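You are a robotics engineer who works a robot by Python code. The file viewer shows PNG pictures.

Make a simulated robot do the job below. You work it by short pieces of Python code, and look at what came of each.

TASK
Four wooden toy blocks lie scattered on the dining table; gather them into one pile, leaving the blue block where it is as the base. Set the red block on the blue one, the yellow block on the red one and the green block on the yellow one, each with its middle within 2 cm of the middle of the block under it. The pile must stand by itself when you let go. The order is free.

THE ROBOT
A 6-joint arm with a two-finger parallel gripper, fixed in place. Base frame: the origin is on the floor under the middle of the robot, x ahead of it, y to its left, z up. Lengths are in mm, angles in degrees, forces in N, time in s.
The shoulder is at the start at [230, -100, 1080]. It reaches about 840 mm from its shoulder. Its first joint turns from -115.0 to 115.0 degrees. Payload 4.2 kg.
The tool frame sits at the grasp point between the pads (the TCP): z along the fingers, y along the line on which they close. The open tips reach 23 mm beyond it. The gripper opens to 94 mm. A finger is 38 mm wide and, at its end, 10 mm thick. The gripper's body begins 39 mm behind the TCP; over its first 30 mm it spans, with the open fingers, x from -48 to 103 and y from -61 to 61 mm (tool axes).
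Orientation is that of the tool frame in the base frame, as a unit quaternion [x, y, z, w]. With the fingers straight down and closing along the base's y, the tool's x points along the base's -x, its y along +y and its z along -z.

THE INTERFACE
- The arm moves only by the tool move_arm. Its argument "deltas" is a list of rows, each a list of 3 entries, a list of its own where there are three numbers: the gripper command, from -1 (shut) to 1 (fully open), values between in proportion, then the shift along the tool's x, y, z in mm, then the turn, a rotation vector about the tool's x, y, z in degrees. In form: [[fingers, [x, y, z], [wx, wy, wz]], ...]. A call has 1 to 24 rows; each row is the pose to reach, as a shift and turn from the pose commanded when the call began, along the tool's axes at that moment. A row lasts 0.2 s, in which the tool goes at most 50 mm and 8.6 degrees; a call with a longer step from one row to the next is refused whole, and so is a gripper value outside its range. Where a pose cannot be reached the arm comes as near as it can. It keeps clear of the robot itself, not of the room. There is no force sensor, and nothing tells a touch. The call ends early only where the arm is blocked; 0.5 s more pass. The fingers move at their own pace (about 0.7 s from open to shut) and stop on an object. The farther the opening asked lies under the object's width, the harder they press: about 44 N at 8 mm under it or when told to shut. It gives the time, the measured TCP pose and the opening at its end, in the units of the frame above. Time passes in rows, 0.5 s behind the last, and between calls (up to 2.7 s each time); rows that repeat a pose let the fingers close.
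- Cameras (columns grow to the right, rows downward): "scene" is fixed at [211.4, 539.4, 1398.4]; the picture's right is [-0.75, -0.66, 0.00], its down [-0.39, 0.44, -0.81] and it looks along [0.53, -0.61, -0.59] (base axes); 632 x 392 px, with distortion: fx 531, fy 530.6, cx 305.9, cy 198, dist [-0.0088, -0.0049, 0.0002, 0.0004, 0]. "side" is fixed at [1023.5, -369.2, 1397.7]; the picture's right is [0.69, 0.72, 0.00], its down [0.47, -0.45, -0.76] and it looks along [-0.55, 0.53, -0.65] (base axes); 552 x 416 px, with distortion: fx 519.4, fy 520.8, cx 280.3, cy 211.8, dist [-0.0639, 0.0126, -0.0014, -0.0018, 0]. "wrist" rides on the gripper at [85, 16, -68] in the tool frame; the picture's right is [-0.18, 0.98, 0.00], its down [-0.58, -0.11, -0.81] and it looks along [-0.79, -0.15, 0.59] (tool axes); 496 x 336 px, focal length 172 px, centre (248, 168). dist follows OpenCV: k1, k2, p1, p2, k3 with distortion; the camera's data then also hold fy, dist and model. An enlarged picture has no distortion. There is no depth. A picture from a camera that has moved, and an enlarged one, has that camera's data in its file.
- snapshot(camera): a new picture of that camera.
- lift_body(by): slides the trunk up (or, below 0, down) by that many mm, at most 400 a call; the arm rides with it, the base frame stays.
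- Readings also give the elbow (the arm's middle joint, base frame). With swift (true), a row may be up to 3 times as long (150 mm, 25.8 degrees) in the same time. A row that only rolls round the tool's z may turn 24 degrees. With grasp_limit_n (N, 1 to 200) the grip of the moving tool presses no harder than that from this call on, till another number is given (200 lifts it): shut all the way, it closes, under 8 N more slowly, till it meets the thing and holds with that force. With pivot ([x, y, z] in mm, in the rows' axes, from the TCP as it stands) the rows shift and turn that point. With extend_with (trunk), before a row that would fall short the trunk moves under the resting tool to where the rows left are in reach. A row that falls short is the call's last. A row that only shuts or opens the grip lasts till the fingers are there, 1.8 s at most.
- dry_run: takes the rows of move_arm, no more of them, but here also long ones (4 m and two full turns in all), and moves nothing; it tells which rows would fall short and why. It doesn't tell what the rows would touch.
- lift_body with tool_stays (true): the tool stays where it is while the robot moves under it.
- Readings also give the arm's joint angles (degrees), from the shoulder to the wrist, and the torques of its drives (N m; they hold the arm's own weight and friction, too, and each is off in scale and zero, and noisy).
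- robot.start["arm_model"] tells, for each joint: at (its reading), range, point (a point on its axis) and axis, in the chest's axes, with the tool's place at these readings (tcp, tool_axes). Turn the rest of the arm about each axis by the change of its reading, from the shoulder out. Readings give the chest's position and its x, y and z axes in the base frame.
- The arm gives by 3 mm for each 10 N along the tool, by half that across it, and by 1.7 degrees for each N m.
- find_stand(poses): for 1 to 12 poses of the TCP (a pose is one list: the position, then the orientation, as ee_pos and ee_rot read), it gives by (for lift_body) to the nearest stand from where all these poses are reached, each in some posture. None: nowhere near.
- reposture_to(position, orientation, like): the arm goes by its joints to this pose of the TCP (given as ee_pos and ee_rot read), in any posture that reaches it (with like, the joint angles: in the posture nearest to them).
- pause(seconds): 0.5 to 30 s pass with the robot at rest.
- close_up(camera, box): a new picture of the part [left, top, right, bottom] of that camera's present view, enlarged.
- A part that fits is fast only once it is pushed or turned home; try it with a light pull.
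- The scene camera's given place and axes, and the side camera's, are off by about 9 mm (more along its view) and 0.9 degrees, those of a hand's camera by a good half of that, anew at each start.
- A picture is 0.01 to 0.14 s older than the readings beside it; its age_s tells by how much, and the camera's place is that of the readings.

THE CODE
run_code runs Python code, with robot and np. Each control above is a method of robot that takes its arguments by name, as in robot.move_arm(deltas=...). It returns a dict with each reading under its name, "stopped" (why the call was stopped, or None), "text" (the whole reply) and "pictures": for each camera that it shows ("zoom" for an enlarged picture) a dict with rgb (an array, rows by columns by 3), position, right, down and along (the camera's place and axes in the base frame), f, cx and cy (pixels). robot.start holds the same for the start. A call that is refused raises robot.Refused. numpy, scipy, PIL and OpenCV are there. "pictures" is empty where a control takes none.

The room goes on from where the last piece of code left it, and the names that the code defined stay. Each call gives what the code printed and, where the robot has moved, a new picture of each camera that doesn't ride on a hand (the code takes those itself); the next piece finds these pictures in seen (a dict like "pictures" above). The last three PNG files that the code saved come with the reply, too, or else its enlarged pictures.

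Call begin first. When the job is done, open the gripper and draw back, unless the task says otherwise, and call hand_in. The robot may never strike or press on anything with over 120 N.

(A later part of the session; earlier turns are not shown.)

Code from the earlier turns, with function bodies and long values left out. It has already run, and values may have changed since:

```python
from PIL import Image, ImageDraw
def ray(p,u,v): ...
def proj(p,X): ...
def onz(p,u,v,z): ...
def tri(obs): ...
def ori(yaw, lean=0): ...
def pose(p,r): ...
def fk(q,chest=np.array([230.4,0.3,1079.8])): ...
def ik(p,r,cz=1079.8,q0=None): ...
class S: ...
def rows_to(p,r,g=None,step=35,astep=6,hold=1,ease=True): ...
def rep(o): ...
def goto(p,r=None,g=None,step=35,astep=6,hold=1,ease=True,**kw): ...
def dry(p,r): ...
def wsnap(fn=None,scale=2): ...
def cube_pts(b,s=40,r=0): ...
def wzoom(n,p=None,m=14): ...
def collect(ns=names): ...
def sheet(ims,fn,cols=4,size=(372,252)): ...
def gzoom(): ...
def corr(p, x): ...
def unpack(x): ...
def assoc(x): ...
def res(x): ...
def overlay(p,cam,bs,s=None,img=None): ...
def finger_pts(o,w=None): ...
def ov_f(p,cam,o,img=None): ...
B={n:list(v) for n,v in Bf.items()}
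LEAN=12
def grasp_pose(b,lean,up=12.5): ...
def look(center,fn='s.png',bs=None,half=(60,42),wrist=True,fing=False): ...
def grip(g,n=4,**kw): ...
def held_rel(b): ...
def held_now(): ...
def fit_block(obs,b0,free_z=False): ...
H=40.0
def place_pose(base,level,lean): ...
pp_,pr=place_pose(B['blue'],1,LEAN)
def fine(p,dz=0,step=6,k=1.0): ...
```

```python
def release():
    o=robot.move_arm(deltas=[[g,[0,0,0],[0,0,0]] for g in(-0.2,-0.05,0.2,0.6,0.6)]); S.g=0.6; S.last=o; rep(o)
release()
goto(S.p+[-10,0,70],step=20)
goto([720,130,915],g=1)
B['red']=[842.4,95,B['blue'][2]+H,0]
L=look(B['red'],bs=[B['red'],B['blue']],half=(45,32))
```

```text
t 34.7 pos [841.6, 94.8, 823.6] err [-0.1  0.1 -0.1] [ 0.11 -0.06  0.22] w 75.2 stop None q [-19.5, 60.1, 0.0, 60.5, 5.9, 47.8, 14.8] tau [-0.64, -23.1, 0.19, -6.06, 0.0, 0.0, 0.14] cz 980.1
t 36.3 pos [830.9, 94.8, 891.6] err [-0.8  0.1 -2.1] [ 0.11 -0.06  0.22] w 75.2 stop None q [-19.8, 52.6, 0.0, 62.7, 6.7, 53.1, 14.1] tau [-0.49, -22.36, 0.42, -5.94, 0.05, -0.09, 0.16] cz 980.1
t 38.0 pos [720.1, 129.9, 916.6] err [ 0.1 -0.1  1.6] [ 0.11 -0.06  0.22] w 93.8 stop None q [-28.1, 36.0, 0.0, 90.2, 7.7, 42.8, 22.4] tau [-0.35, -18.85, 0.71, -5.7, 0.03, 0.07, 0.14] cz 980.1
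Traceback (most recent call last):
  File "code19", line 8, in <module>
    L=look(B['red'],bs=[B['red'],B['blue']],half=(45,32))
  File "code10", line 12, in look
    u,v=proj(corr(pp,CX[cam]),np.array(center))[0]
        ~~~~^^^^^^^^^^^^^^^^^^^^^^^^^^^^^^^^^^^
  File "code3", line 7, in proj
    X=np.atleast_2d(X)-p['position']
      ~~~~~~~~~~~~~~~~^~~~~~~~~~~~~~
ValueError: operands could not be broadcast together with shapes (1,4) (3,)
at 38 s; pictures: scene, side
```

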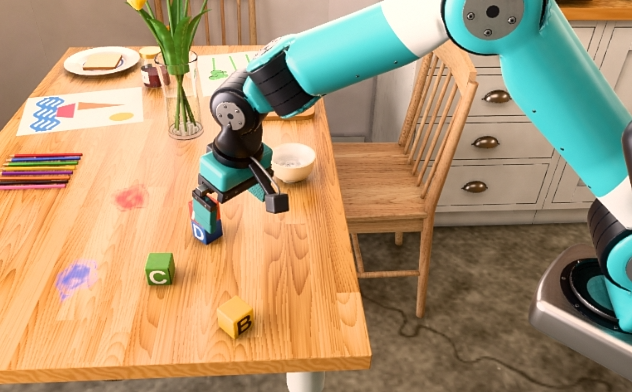

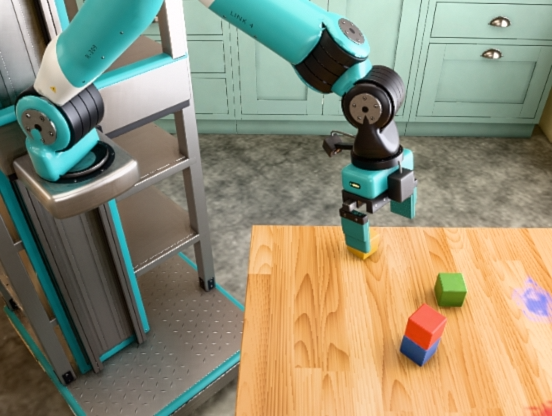

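```python
gp,gr=grasp_pose(B['yellow'],LEAN,up=11.5); print(gp)
goto(gp+[0,0,55],gr)
L=look(np.array(B['red'][:3])-[0,0,15],fn='a.png',bs=[B['red'],B['blue']],half=(45,32))
L=look(gp,bs=[B['yellow']])
```

```text
[644.64909611 202.09859187 783.65218623]
t 39.6 pos [645.6, 203.9, 837.2] err [ 1.   1.8 -1.5] [-0.13 -0.17  0.  ] w 93.8 stop None q [-40.4, 41.1, 0.0, 98.4, 9.7, 31.2, 36.8] tau [-0.11, -18.75, 0.47, -4.32, 0.1, -0.07, 0.11] cz 980.1
at 40 s; pictures: scene, side, a.png, s.png
```

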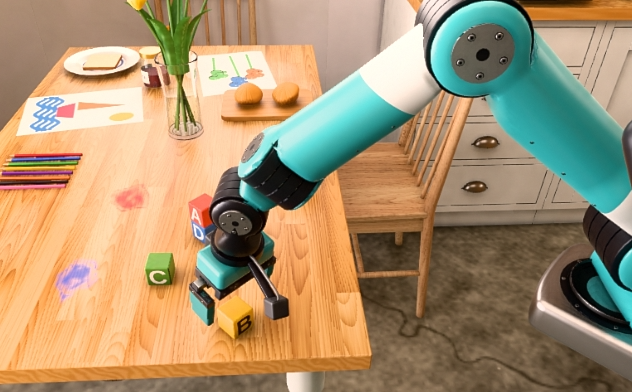

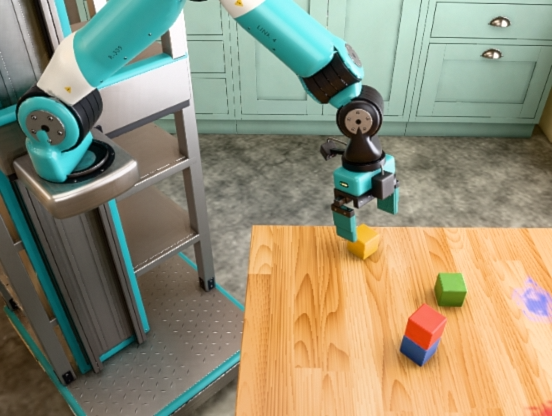

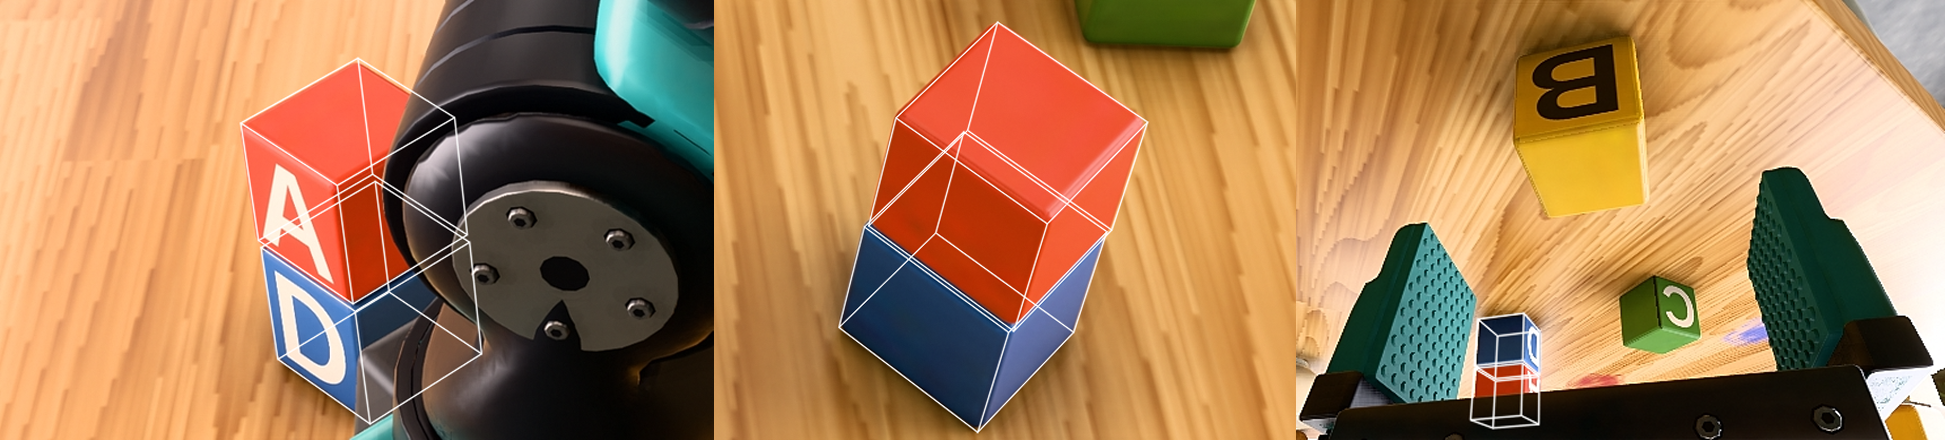

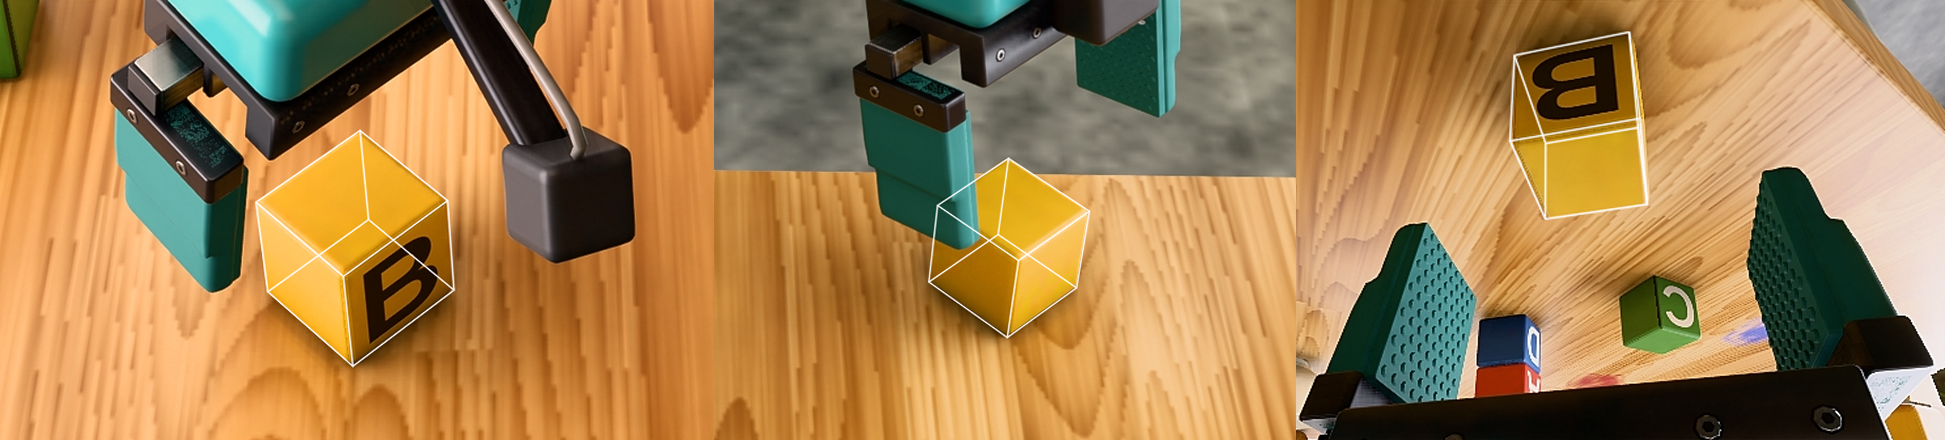

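```python
goto(gp+[0,0,1]-[0.5,1,0],gr,step=20,hold=1,g=0.4)
o=grip(-1,1)
S.rel=held_rel(B['yellow']); S.zg=o['ee_pos'][2]; print(S.rel,S.zg)
assert 35<o['gripper_width']<42
ri=S.r.inv()
path=[[0,0,4],[2,-2,7],[10,-10,9],[25,-25,9],[42,-45,9],[56,-62,9],[63,-72,9],[65,-75,9]]
o=robot.move_arm(deltas=[[-1,ri.apply(p).tolist(),[0,0,0]] for p in path]); S.p=S.p+path[-1]; S.last=o; rep(o)
assert 35<o['gripper_width']<42
goto([725,115,S.zg+100],ori(0,LEAN),step=18,hold=3)
L=look(S.p,bs=[held_now(),B['red'],B['blue']])
```

```text
t 41.1 pos [643.0, 202.5, 782.9] err [-1.1  1.4 -1.8] [-0.13 -0.17  0.  ] w 65.8 stop None q [-40.3, 47.0, 0.0, 99.2, 9.1, 24.5, 37.9] tau [-0.46, -19.11, 0.35, -3.52, 0.08, -0.05, 0.14] cz 980.1
t 41.9 pos [643.5, 201.5, 785.4] err [-0.6  0.4  0.7] [-0.13 -0.17  0.  ] w 38.8 stop None q [-40.2, 46.9, 0.0, 99.3, 9.0, 24.6, 37.9] tau [-0.46, -18.72, 0.61, -3.74, 0.25, 0.0, 0.14] cz 980.1
[-0.69666076  0.         13.70158703] 785.4
t 43.9 pos [708.9, 126.2, 793.5] err [-0.2  0.1 -0.2] [-0.13 -0.17  0.  ] w 38.8 stop None q [-28.4, 47.4, 0.0, 95.5, 6.9, 26.4, 26.9] tau [-0.48, -19.64, 0.32, -3.84, 0.23, -0.1, 0.16] cz 980.1
t 46.2 pos [724.0, 115.9, 886.3] err [-1.   0.9  0.9] [-0.02 -0.17  0.23] w 38.8 stop None q [-26.3, 38.4, 0.0, 92.1, 6.8, 38.4, 21.3] tau [-0.36, -18.63, 0.84, -5.03, 0.03, -0.06, 0.2] cz 980.1
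at 46 s; pictures: scene, side, s.png
```

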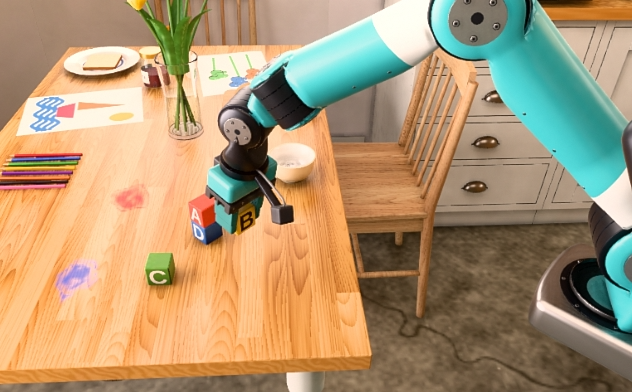

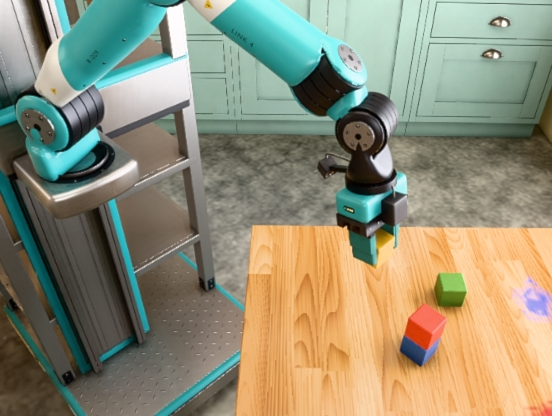

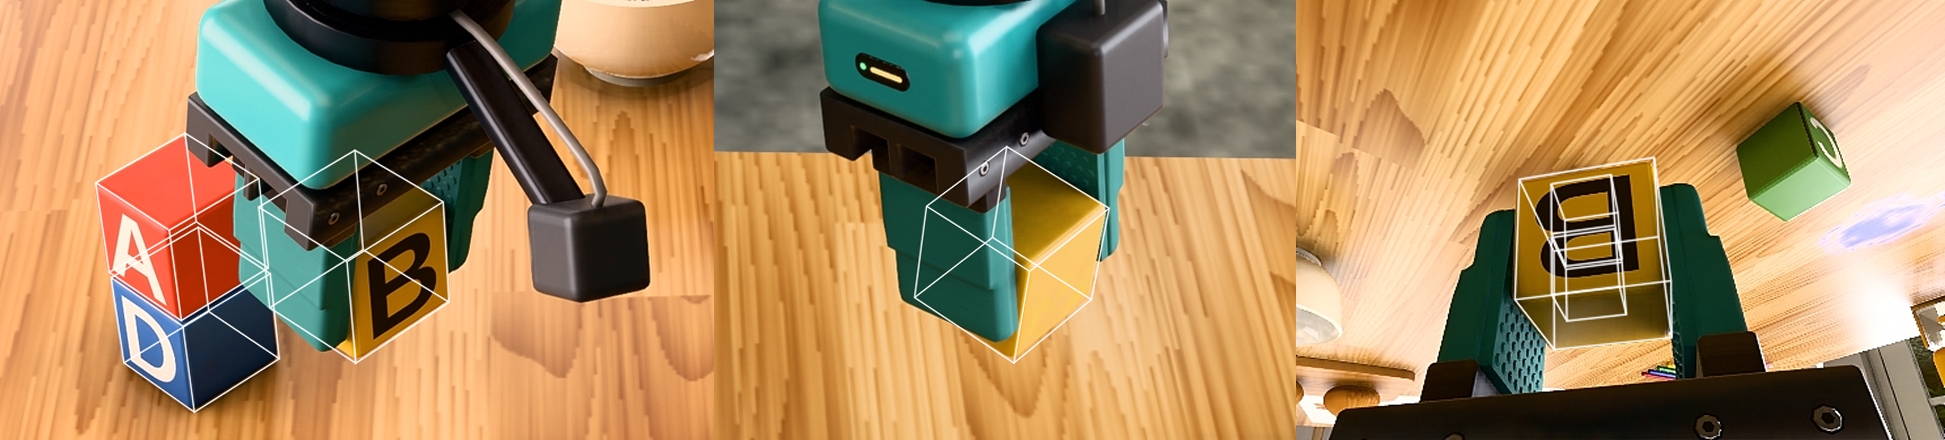

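```python
S.zg=784.5
base=[841.6,95.2,0,0]
pp_,pr=place_pose(base,2,LEAN); print(pp_)
goto(pp_+[0,0,18],pr,step=20,hold=2)
assert 35<S.last['gripper_width']<42
goto(pp_+[0,0,4],step=6,hold=2)
print(np.round(held_now(),1))
L=look(S.p-[0,0,30],half=(45,32))
```

```text
[838.06984282  95.2        864.5       ]
t 48.6 pos [839.7, 96.4, 883.1] err [1.6 1.2 0.6] [-0.02 -0.17  0.23] w 38.8 stop None q [-19.8, 55.1, 0.0, 59.2, 6.9, 54.0, 13.6] tau [-0.08, -22.51, 0.55, -6.3, 0.12, 0.09, 0.12] cz 980.1
t 49.8 pos [839.4, 95.8, 867.5] err [ 1.3  0.6 -1. ] [-0.02 -0.17  0.23] w 38.8 stop None q [-19.7, 56.1, 0.0, 60.2, 6.6, 52.1, 13.9] tau [-0.32, -22.75, 0.39, -6.43, -0.07, -0.1, 0.13] cz 980.1
[8.430e+02 9.580e+01 8.543e+02 2.000e-01]
at 50 s; pictures: scene, side, s.png
```

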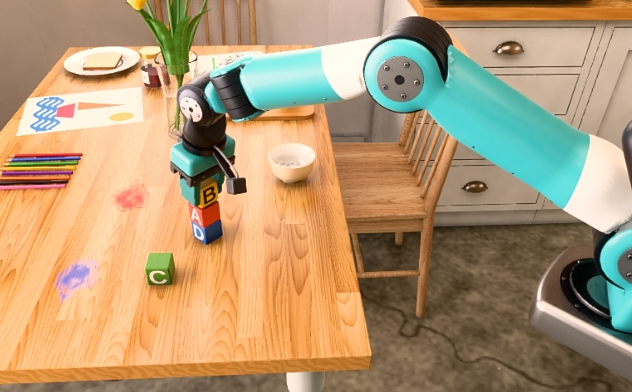

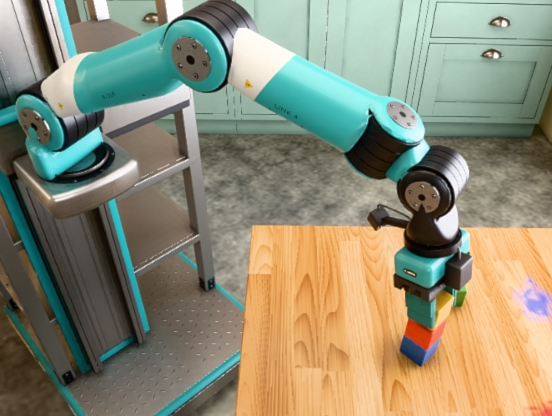

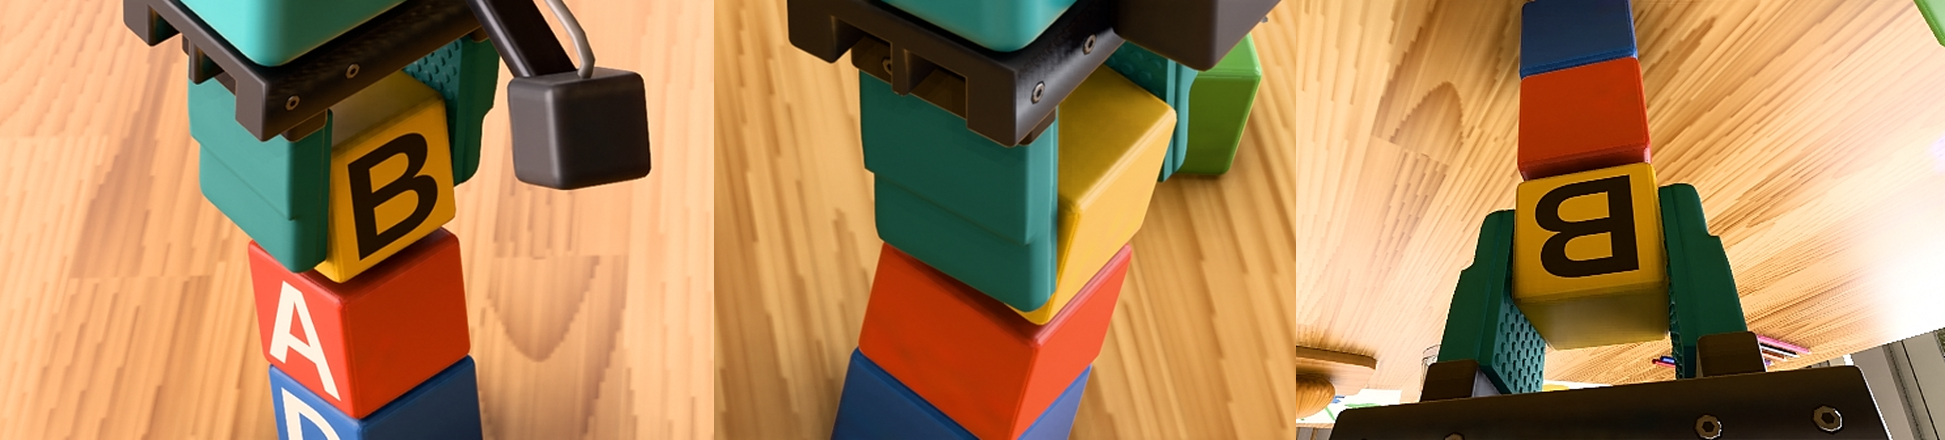

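```python
goto(pp_+[-2,-0.3,3.5],step=3,hold=1)
goto(pp_+[-2,-0.3,-0.5],step=3,hold=2)
print(np.round(held_now(),1))
L=look(S.p-[0,0,30],half=(45,32))
```

```text
t 50.6 pos [837.2, 94.9, 869.6] err [1.1 0.  1.6] [-0.02 -0.17  0.23] w 38.8 stop None q [-19.7, 55.6, 0.0, 61.1, 6.6, 51.7, 14.0] tau [-0.5, -22.89, 0.46, -6.22, 0.02, 0.05, 0.19] cz 980.1
t 51.4 pos [837.0, 95.0, 862.9] err [ 0.9  0.1 -1.1] [-0.02 -0.17  0.23] w 38.8 stop None q [-19.7, 55.9, 0.0, 61.5, 6.5, 51.0, 14.1] tau [-0.63, -22.95, 0.38, -5.87, -0.02, -0.04, 0.12] cz 980.1
[8.406e+02 9.500e+01 8.497e+02 2.000e-01]
at 51 s; pictures: scene, side, s.png
```

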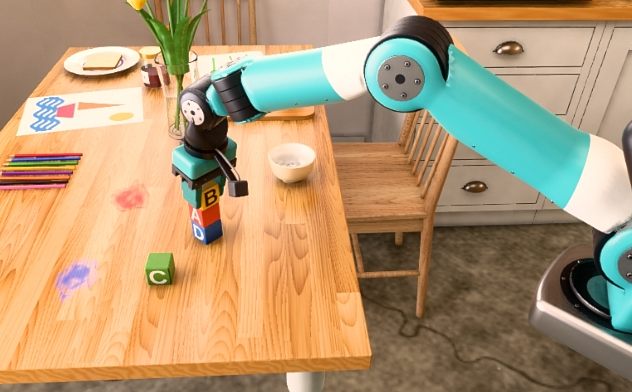

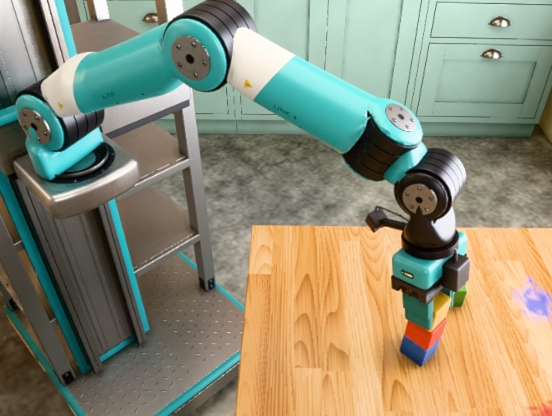

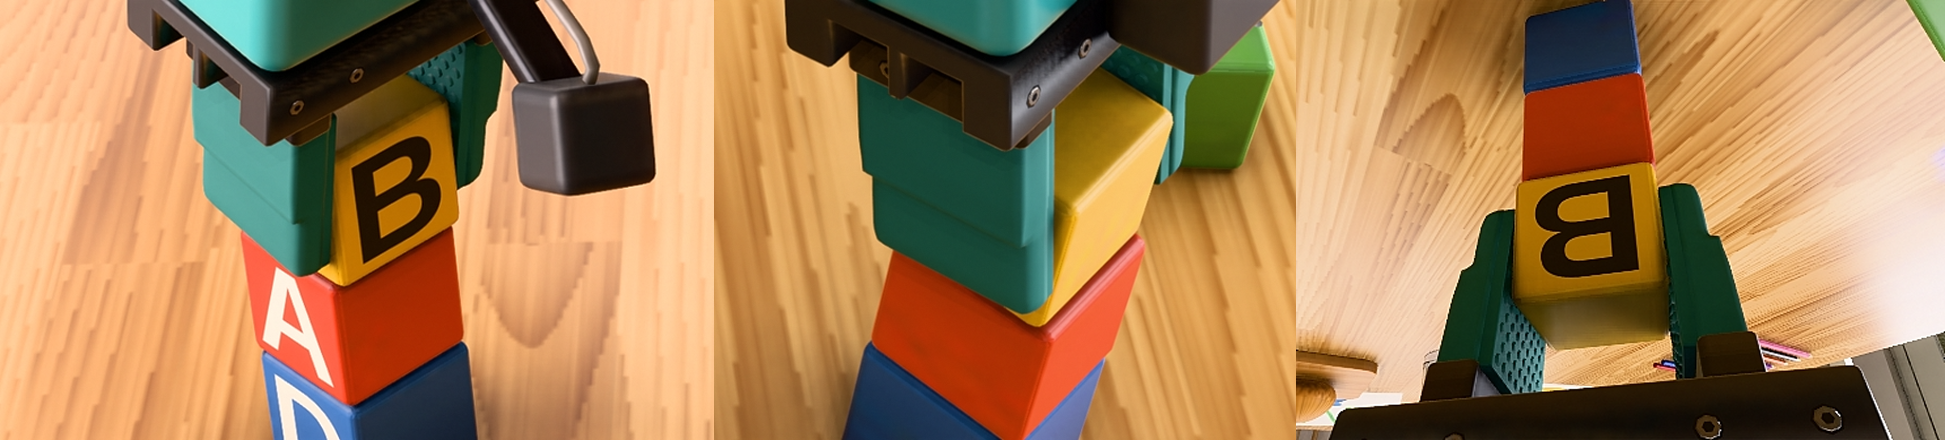

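```python
release()
goto(S.p+[-10,0,75],step=20)
B['yellow']=[841,95,B['blue'][2]+2*H,0]
LG=15
gp,gr=grasp_pose(B['green'],LG,up=12); print(gp)
dry(gp+[-25,-5,150],gr)
goto(gp+[-25,-5,150],gr,g=0.5)
dry(gp+[0,0,60],gr); dry(gp,gr)
L=look(np.array(B['red'][:3]),bs=[B['red'],B['blue'],B['yellow'],B['green']],half=(70,50))
```

```text
t 53.0 pos [837.2, 94.9, 863.3] err [ 1.1  0.  -0.7] [-0.01 -0.17  0.11] w 75.1 stop None q [-19.7, 55.9, 0.0, 61.4, 6.5, 51.1, 14.1] tau [-0.47, -22.38, 0.56, -5.91, 0.0, -0.04, 0.18] cz 980.1
t 54.6 pos [824.7, 94.2, 939.1] err [-1.4 -0.7  0.1] [-0.01 -0.17  0.11] w 75.1 stop None q [-20.3, 48.6, 0.0, 61.6, 7.9, 58.2, 13.0] tau [-0.14, -21.7, 0.48, -6.4, 0.01, 0.04, 0.15] cz 980.1
[813.64995075 213.91508599 784.15218623]
every row is in reach
t 57.1 pos [788.6, 209.1, 934.9] err [-0.   0.2  0.7] [-0.05  0.15 -0.04] w 70.9 stop None q [-27.0, 50.1, 0.0, 59.8, -7.4, 55.6, -9.5] tau [-0.89, -21.84, 0.41, -6.01, -0.22, -0.14, 0.16] cz 980.1
every row is in reach
every row is in reach
at 57 s; pictures: scene, side, s.png
```

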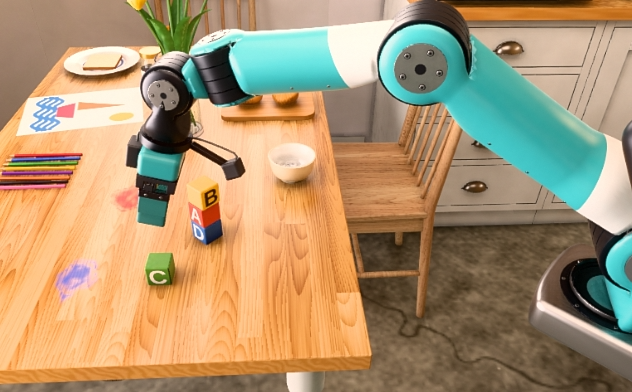

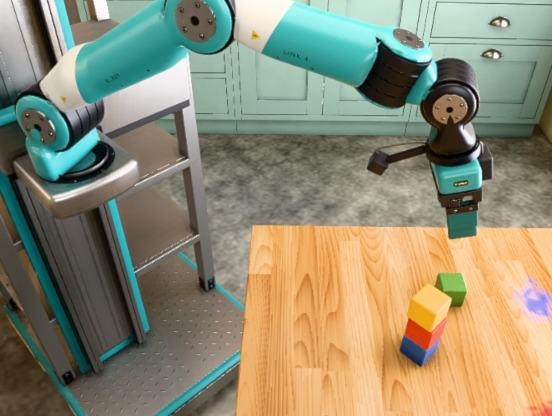

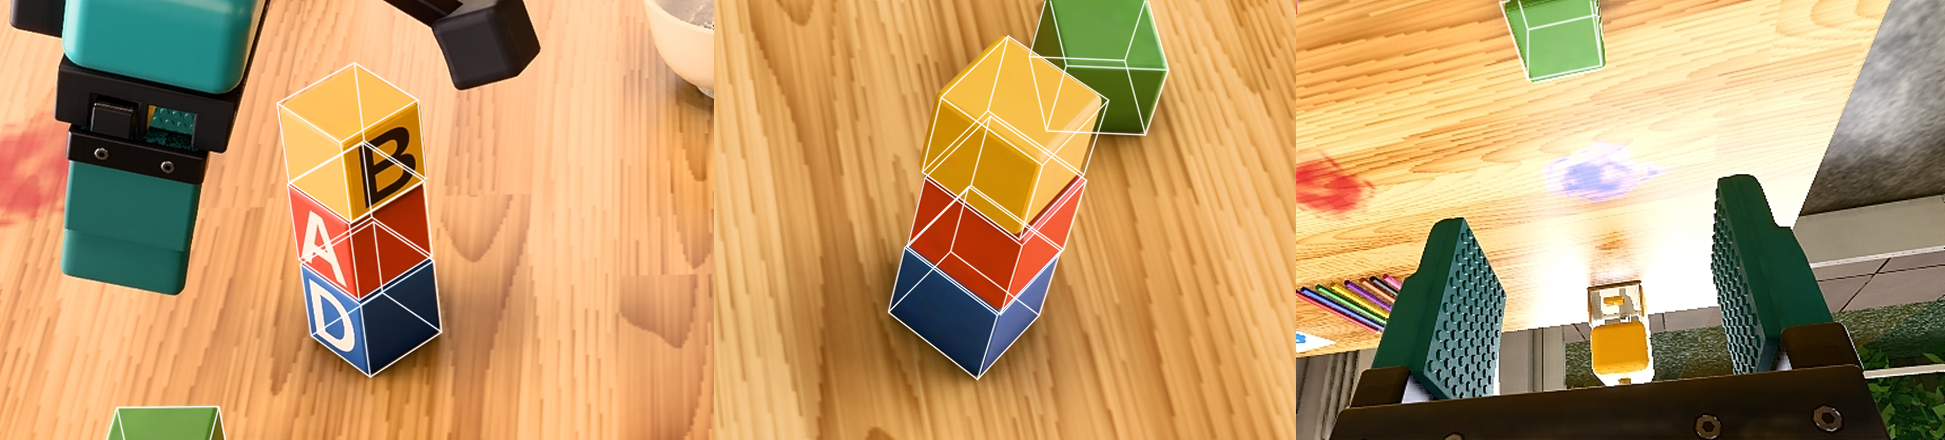

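```python
goto(gp+[0,0,50],gr,step=20)
# pile corners in the tool frame at the final grasp pose
P=np.vstack([cube_pts(B[n],41) for n in('red','yellow')])
T=gr.inv().apply(P-gp); print(T[np.argsort(-T[:,1])][:4].round(0))
L=look((np.array(B['green'][:3])+B['yellow'][:3])/2+[0,0,20],bs=[B['green']],half=(95,70))
```

```text
t 59.0 pos [814.3, 212.9, 835.3] err [ 0.7 -1.   1.1] [ 0.02  0.32 -0.16] w 70.9 stop None q [-26.3, 62.1, 0.0, 54.4, -6.7, 49.1, -11.1] tau [-0.5, -24.06, 0.43, -6.07, -0.19, -0.14, 0.07] cz 980.1
[[  48.  -77.  -62.]
 [  37.  -77. -102.]
 [  47.  -77.  -63.]
 [  57.  -77.  -23.]]
at 59 s; pictures: scene, side, s.png
```

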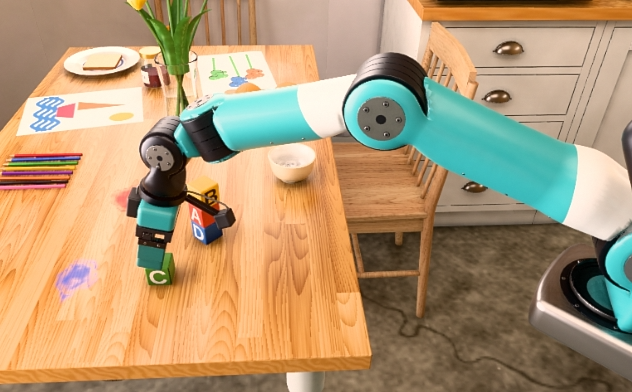

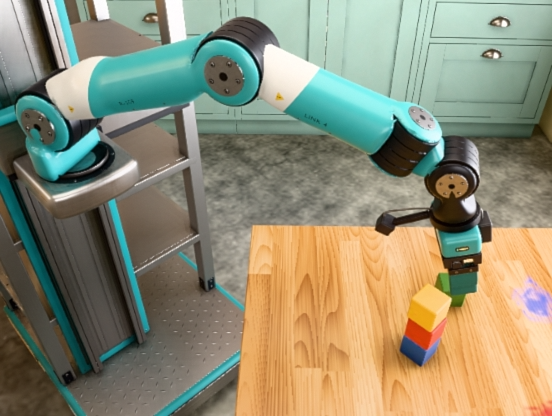

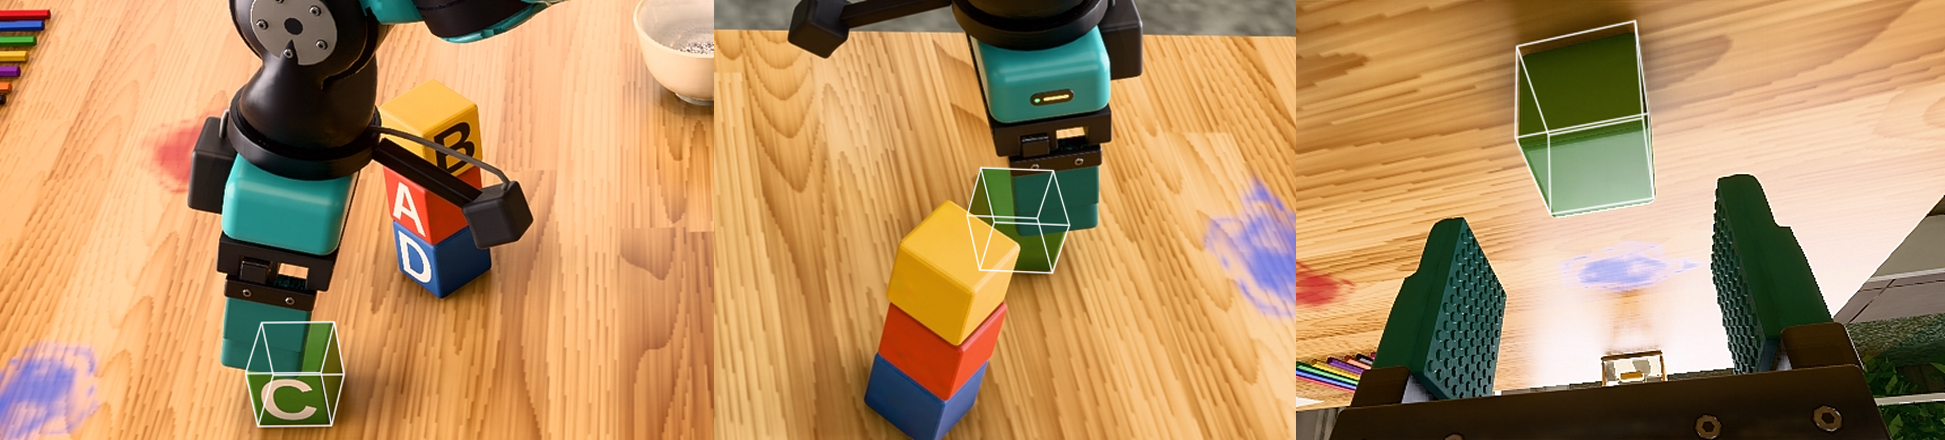

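```python
goto(gp+[0,0.5,0.5],gr,step=15,hold=2)
z1=S.last['ee_pos'][2]
o=grip(-1,1)
S.rel=held_rel(B['green']); S.zg=(o['ee_pos'][2]+z1+2*S.p[2])/4; print(S.rel,S.zg)
assert 35<o['gripper_width']<42
goto(S.p+[-3,4,15],step=6,hold=3)
L=look(S.p,bs=[held_now()])
```

```text
t 60.5 pos [814.5, 213.7, 784.3] err [ 0.9 -0.7 -0.4] [ 0.02  0.32 -0.16] w 70.9 stop None q [-26.4, 66.8, 0.0, 54.4, -6.1, 44.5, -11.8] tau [-0.5, -24.44, 0.4, -5.16, -0.13, -0.09, 0.13] cz 980.1
t 61.6 pos [814.1, 214.2, 784.2] err [ 0.5 -0.2 -0.5] [ 0.02  0.32 -0.16] w 39.2 stop None q [-26.5, 66.7, 0.0, 54.5, -6.1, 44.4, -11.7] tau [-0.77, -23.66, 0.1, -5.7, -0.14, -0.11, 0.14] cz 980.1
[ 0.47174713  0.         12.3361879 ] 784.4510931150603
t 63.1 pos [811.4, 220.4, 800.2] err [0.8 2.  0.5] [ 0.02  0.32 -0.16] w 38.7 stop None q [-27.0, 65.1, 0.0, 54.9, -6.0, 45.6, -11.1] tau [-0.68, -23.73, 0.65, -5.74, -0.21, -0.18, 0.15] cz 980.1
at 63 s; pictures: scene, side, s.png
```

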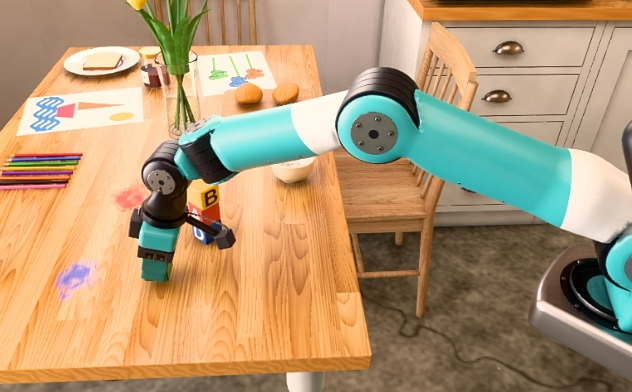

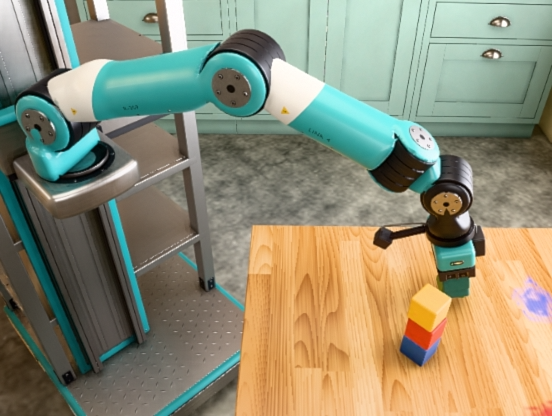

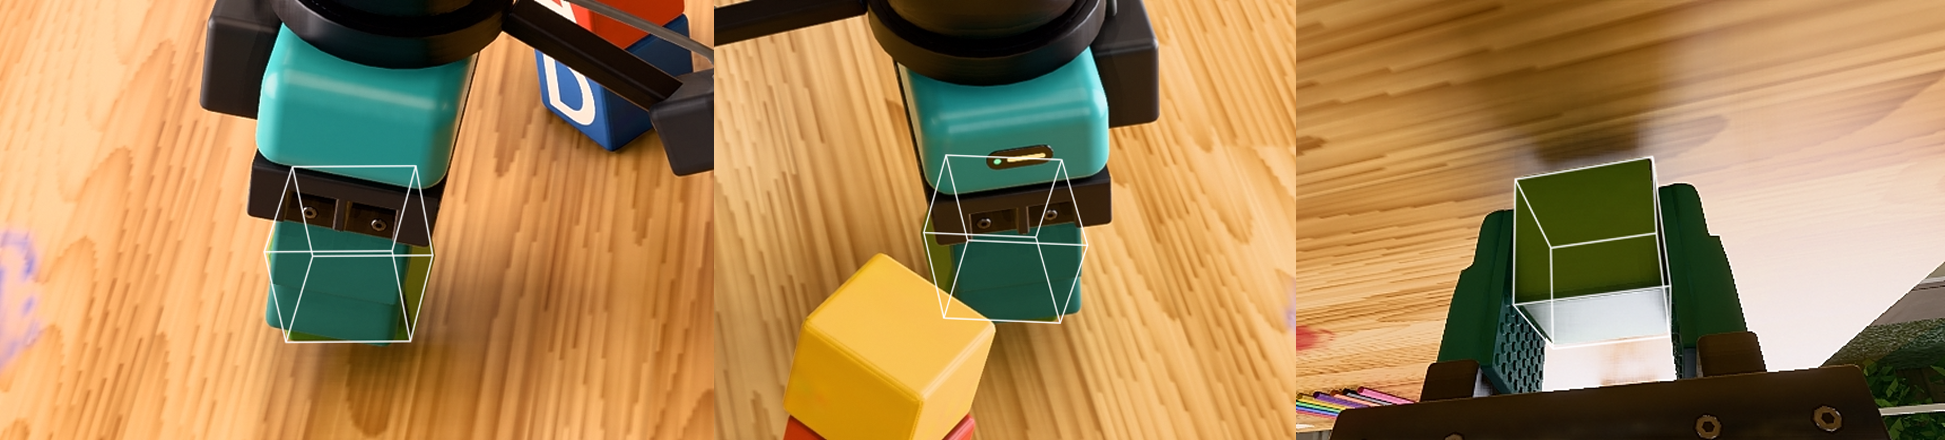

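```python
goto([795,222,S.zg+142],step=20,hold=2)
assert 35<S.last['gripper_width']<42
goto([800,190,S.zg+142],ori(0,LG),step=20,astep=5,hold=2)
assert 35<S.last['gripper_width']<42
L=look(S.p,bs=[held_now()])
L2=look(B['yellow'][:3],fn='a.png',half=(45,32),wrist=False)
print({c:L2[c]['rgb'].shape for c in L2})
```

```text
t 65.6 pos [794.1, 221.5, 926.9] err [-0.9 -0.5  0.4] [ 0.02  0.32 -0.16] w 38.7 stop None q [-27.8, 52.9, 0.0, 55.9, -7.3, 56.7, -8.6] tau [-0.58, -21.99, 0.86, -6.63, -0.14, -0.16, 0.13] cz 980.1
t 68.7 pos [799.0, 191.7, 926.2] err [-1.   1.7 -0.3] [0.2  0.18 0.26] w 38.7 stop None q [-30.6, 51.5, 0.0, 58.7, 13.3, 56.1, 18.6] tau [-0.5, -21.86, 0.78, -6.66, 0.07, -0.1, 0.06] cz 980.1
{'scene': (389, 632, 3), 'side': (417, 552, 3)}
at 69 s; pictures: scene, side, s.png, a.png
```

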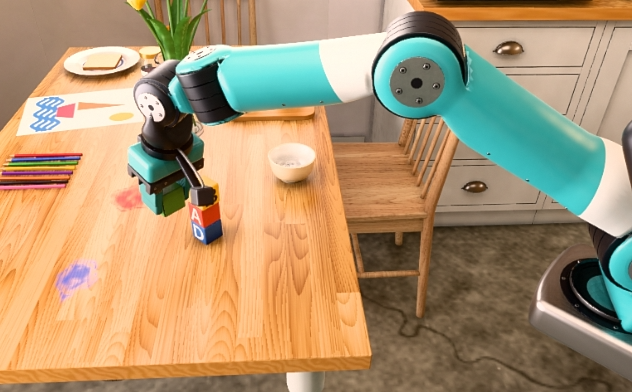

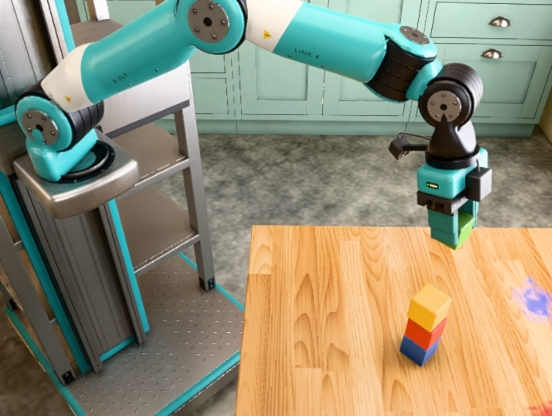

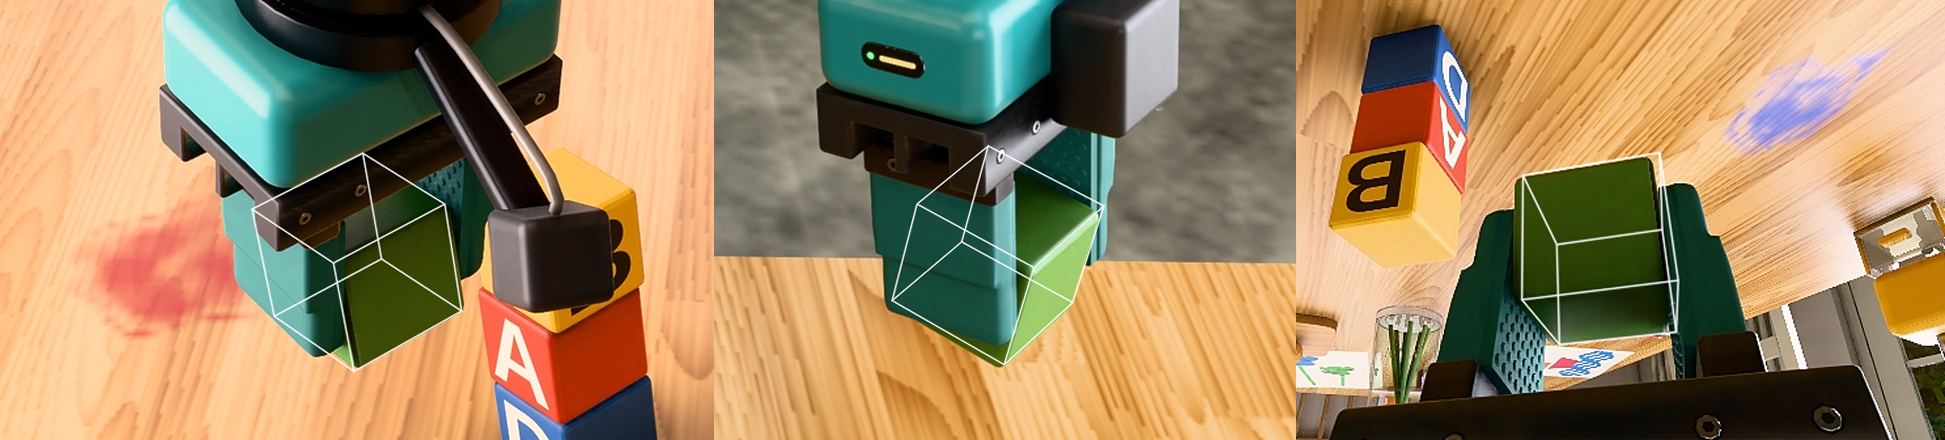

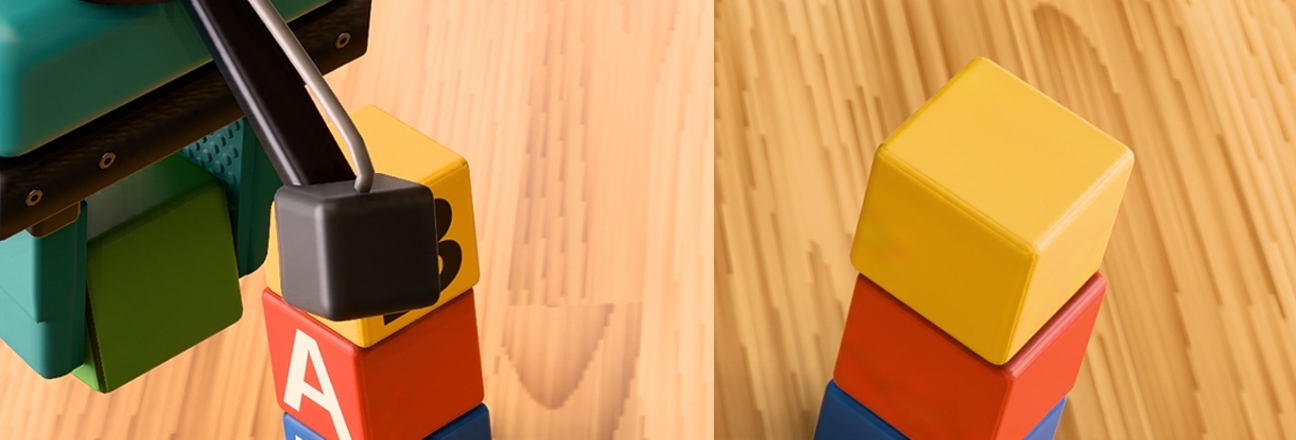

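```python
base=[840.3,95.0,0,0]
pp_,pr=place_pose(base,3,LG); print(pp_)
goto(pp_+[0,0,20],pr,step=18,hold=2)
assert 35<S.last['gripper_width']<42
goto(pp_+[0,0,4],step=6,hold=2)
print(np.round(held_now(),1))
L=look(S.p-[0,0,30],half=(45,32))
```

```text
[837.56283237  95.         904.45109312]
t 71.0 pos [837.8, 93.2, 925.0] err [ 0.2 -1.8  0.5] [0.2  0.18 0.26] w 38.7 stop None q [-20.1, 50.4, 0.0, 61.1, 8.4, 54.2, 12.5] tau [-0.94, -22.6, 0.28, -5.77, 0.16, -0.15, 0.13] cz 980.1
t 72.3 pos [838.0, 95.3, 909.1] err [0.4 0.3 0.6] [0.2  0.18 0.26] w 38.7 stop None q [-20.1, 51.5, 0.0, 62.0, 8.0, 52.2, 13.0] tau [-0.66, -22.82, 0.75, -6.22, -0.02, -0.08, 0.17] cz 980.1
[8.407e+02 9.540e+01 8.971e+02 3.000e-01]
at 72 s; pictures: scene, side, s.png
```

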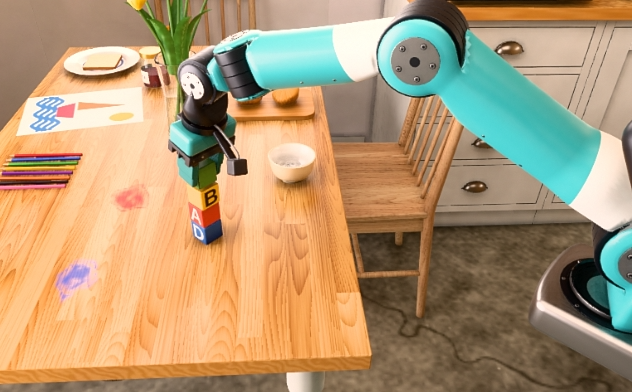

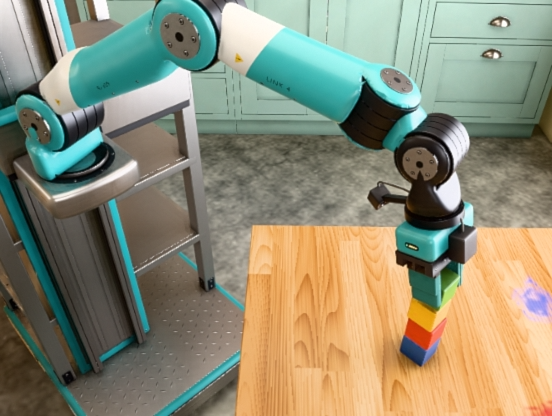

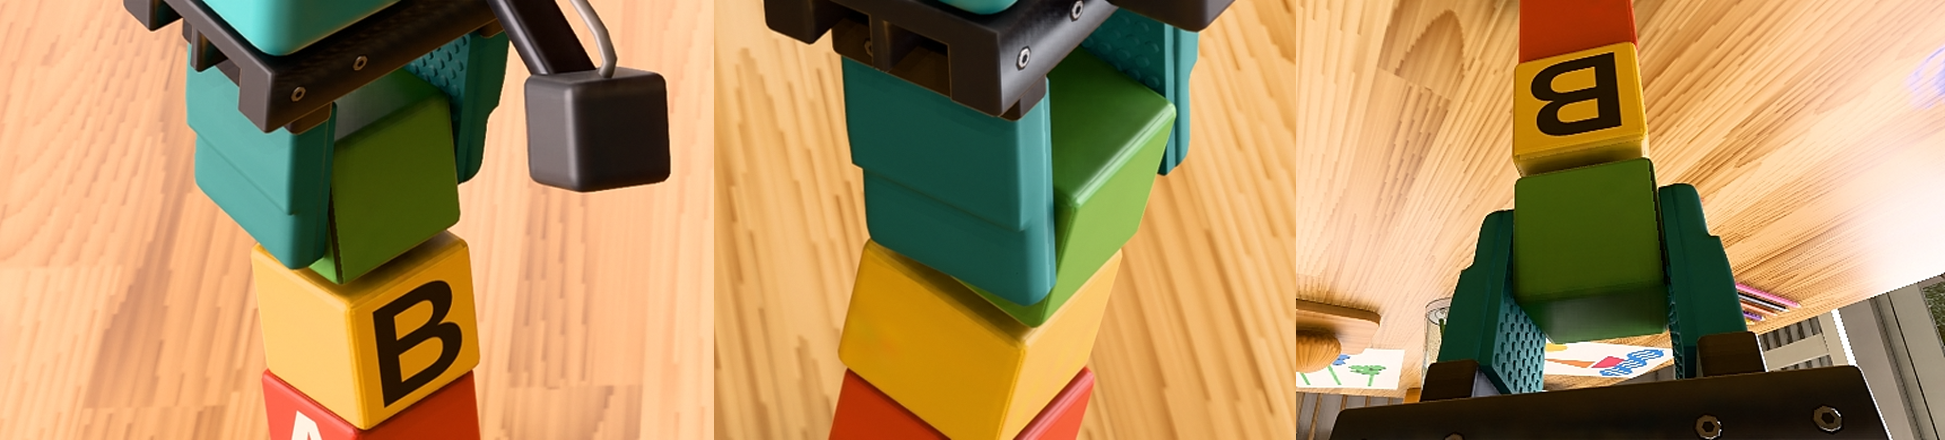

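```python
goto(pp_+[-0.3,-0.3,-0.8],step=3,hold=2)
print(np.round(held_now(),1))
L=look(S.p-[0,0,30],half=(45,32))
```

```text
t 73.4 pos [837.1, 93.2, 904.3] err [-0.2 -1.5  0.6] [0.2  0.05 0.26] w 38.7 stop None q [-20.0, 51.6, 0.0, 62.6, 7.8, 51.5, 13.2] tau [-0.73, -21.17, 0.37, -5.7, 0.07, -0.05, 0.1] cz 980.1
[8.398e+02 9.330e+01 8.923e+02 3.000e-01]
at 73 s; pictures: scene, side, s.png
```

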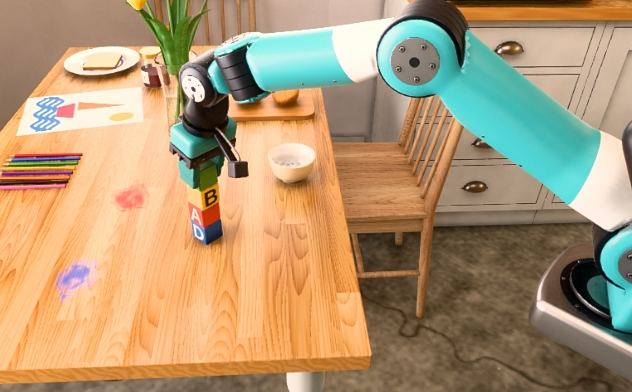

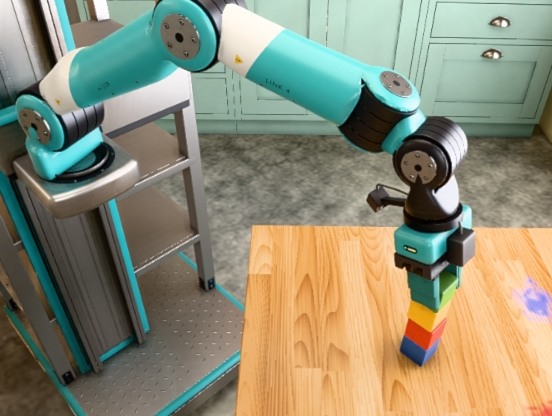

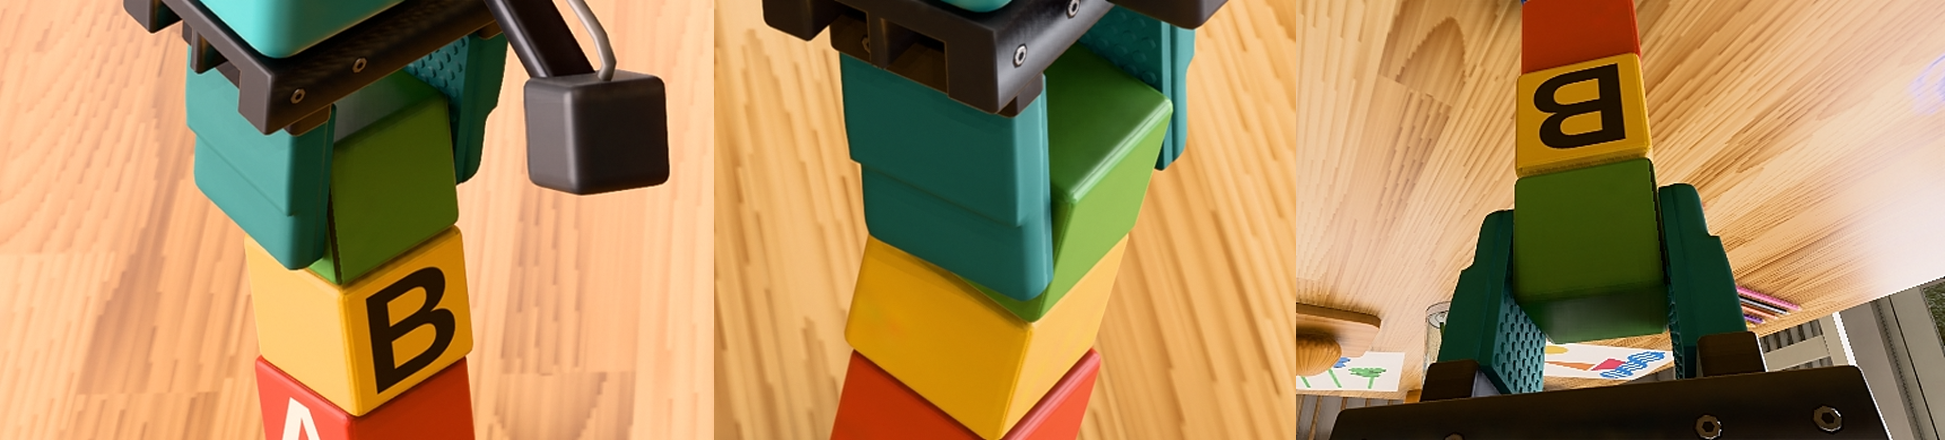

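```python
release()
dry(S.p+[-15,0,70],S.r)
goto(S.p+[-15,0,70],step=18)
goto([640,-30,1020],ori(0,8),g=1)
o=robot.pause(seconds=4); S.last=o; rep(o)
L=look([841,95,832],half=(75,52),wrist=False)
Image.fromarray(L['scene']['rgb']).resize((1264,778),Image.LANCZOS).save('a.png')
Image.fromarray(L['side']['rgb']).resize((1104,834),Image.LANCZOS).save('b.png')
```

```text
t 75.0 pos [838.3, 93.3, 903.3] err [ 1.  -1.4 -0.4] [-0.14  0.05  0.21] w 75.1 stop None q [-20.2, 51.6, 0.0, 62.7, 8.3, 51.2, 12.8] tau [-0.45, -21.73, 0.22, -6.44, 0.03, -0.12, 0.13] cz 980.1
every row is in reach
t 76.7 pos [820.4, 95.1, 974.0] err [-1.9  0.4  0.3] [-0.14  0.05  0.21] w 75.1 stop None q [-21.1, 45.1, 0.0, 62.3, 10.4, 58.2, 11.4] tau [-0.63, -20.7, 0.4, -6.46, 0.1, -0.04, 0.15] cz 980.1
t 79.1 pos [639.3, -29.4, 1019.2] err [-0.7  0.6 -0.8] [-0.13 -0.26  0.22] w 94.2 stop None q [-11.0, 11.1, 0.0, 108.8, 2.7, 52.1, 8.7] tau [-0.25, -11.15, 0.76, -5.98, 0.0, 0.11, 0.13] cz 980.1
t 83.1 pos [639.6, -29.1, 1019.3] err [-0.4  0.9 -0.7] [-0.13 -0.15  0.22] w 94.2 stop None q [-11.1, 11.1, 0.0, 108.7, 2.7, 52.2, 8.7] tau [-0.41, -11.54, 0.35, -5.7, -0.04, 0.05, 0.12] cz 980.1
at 83 s; pictures: scene, side, s.png, a.png, b.png
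```

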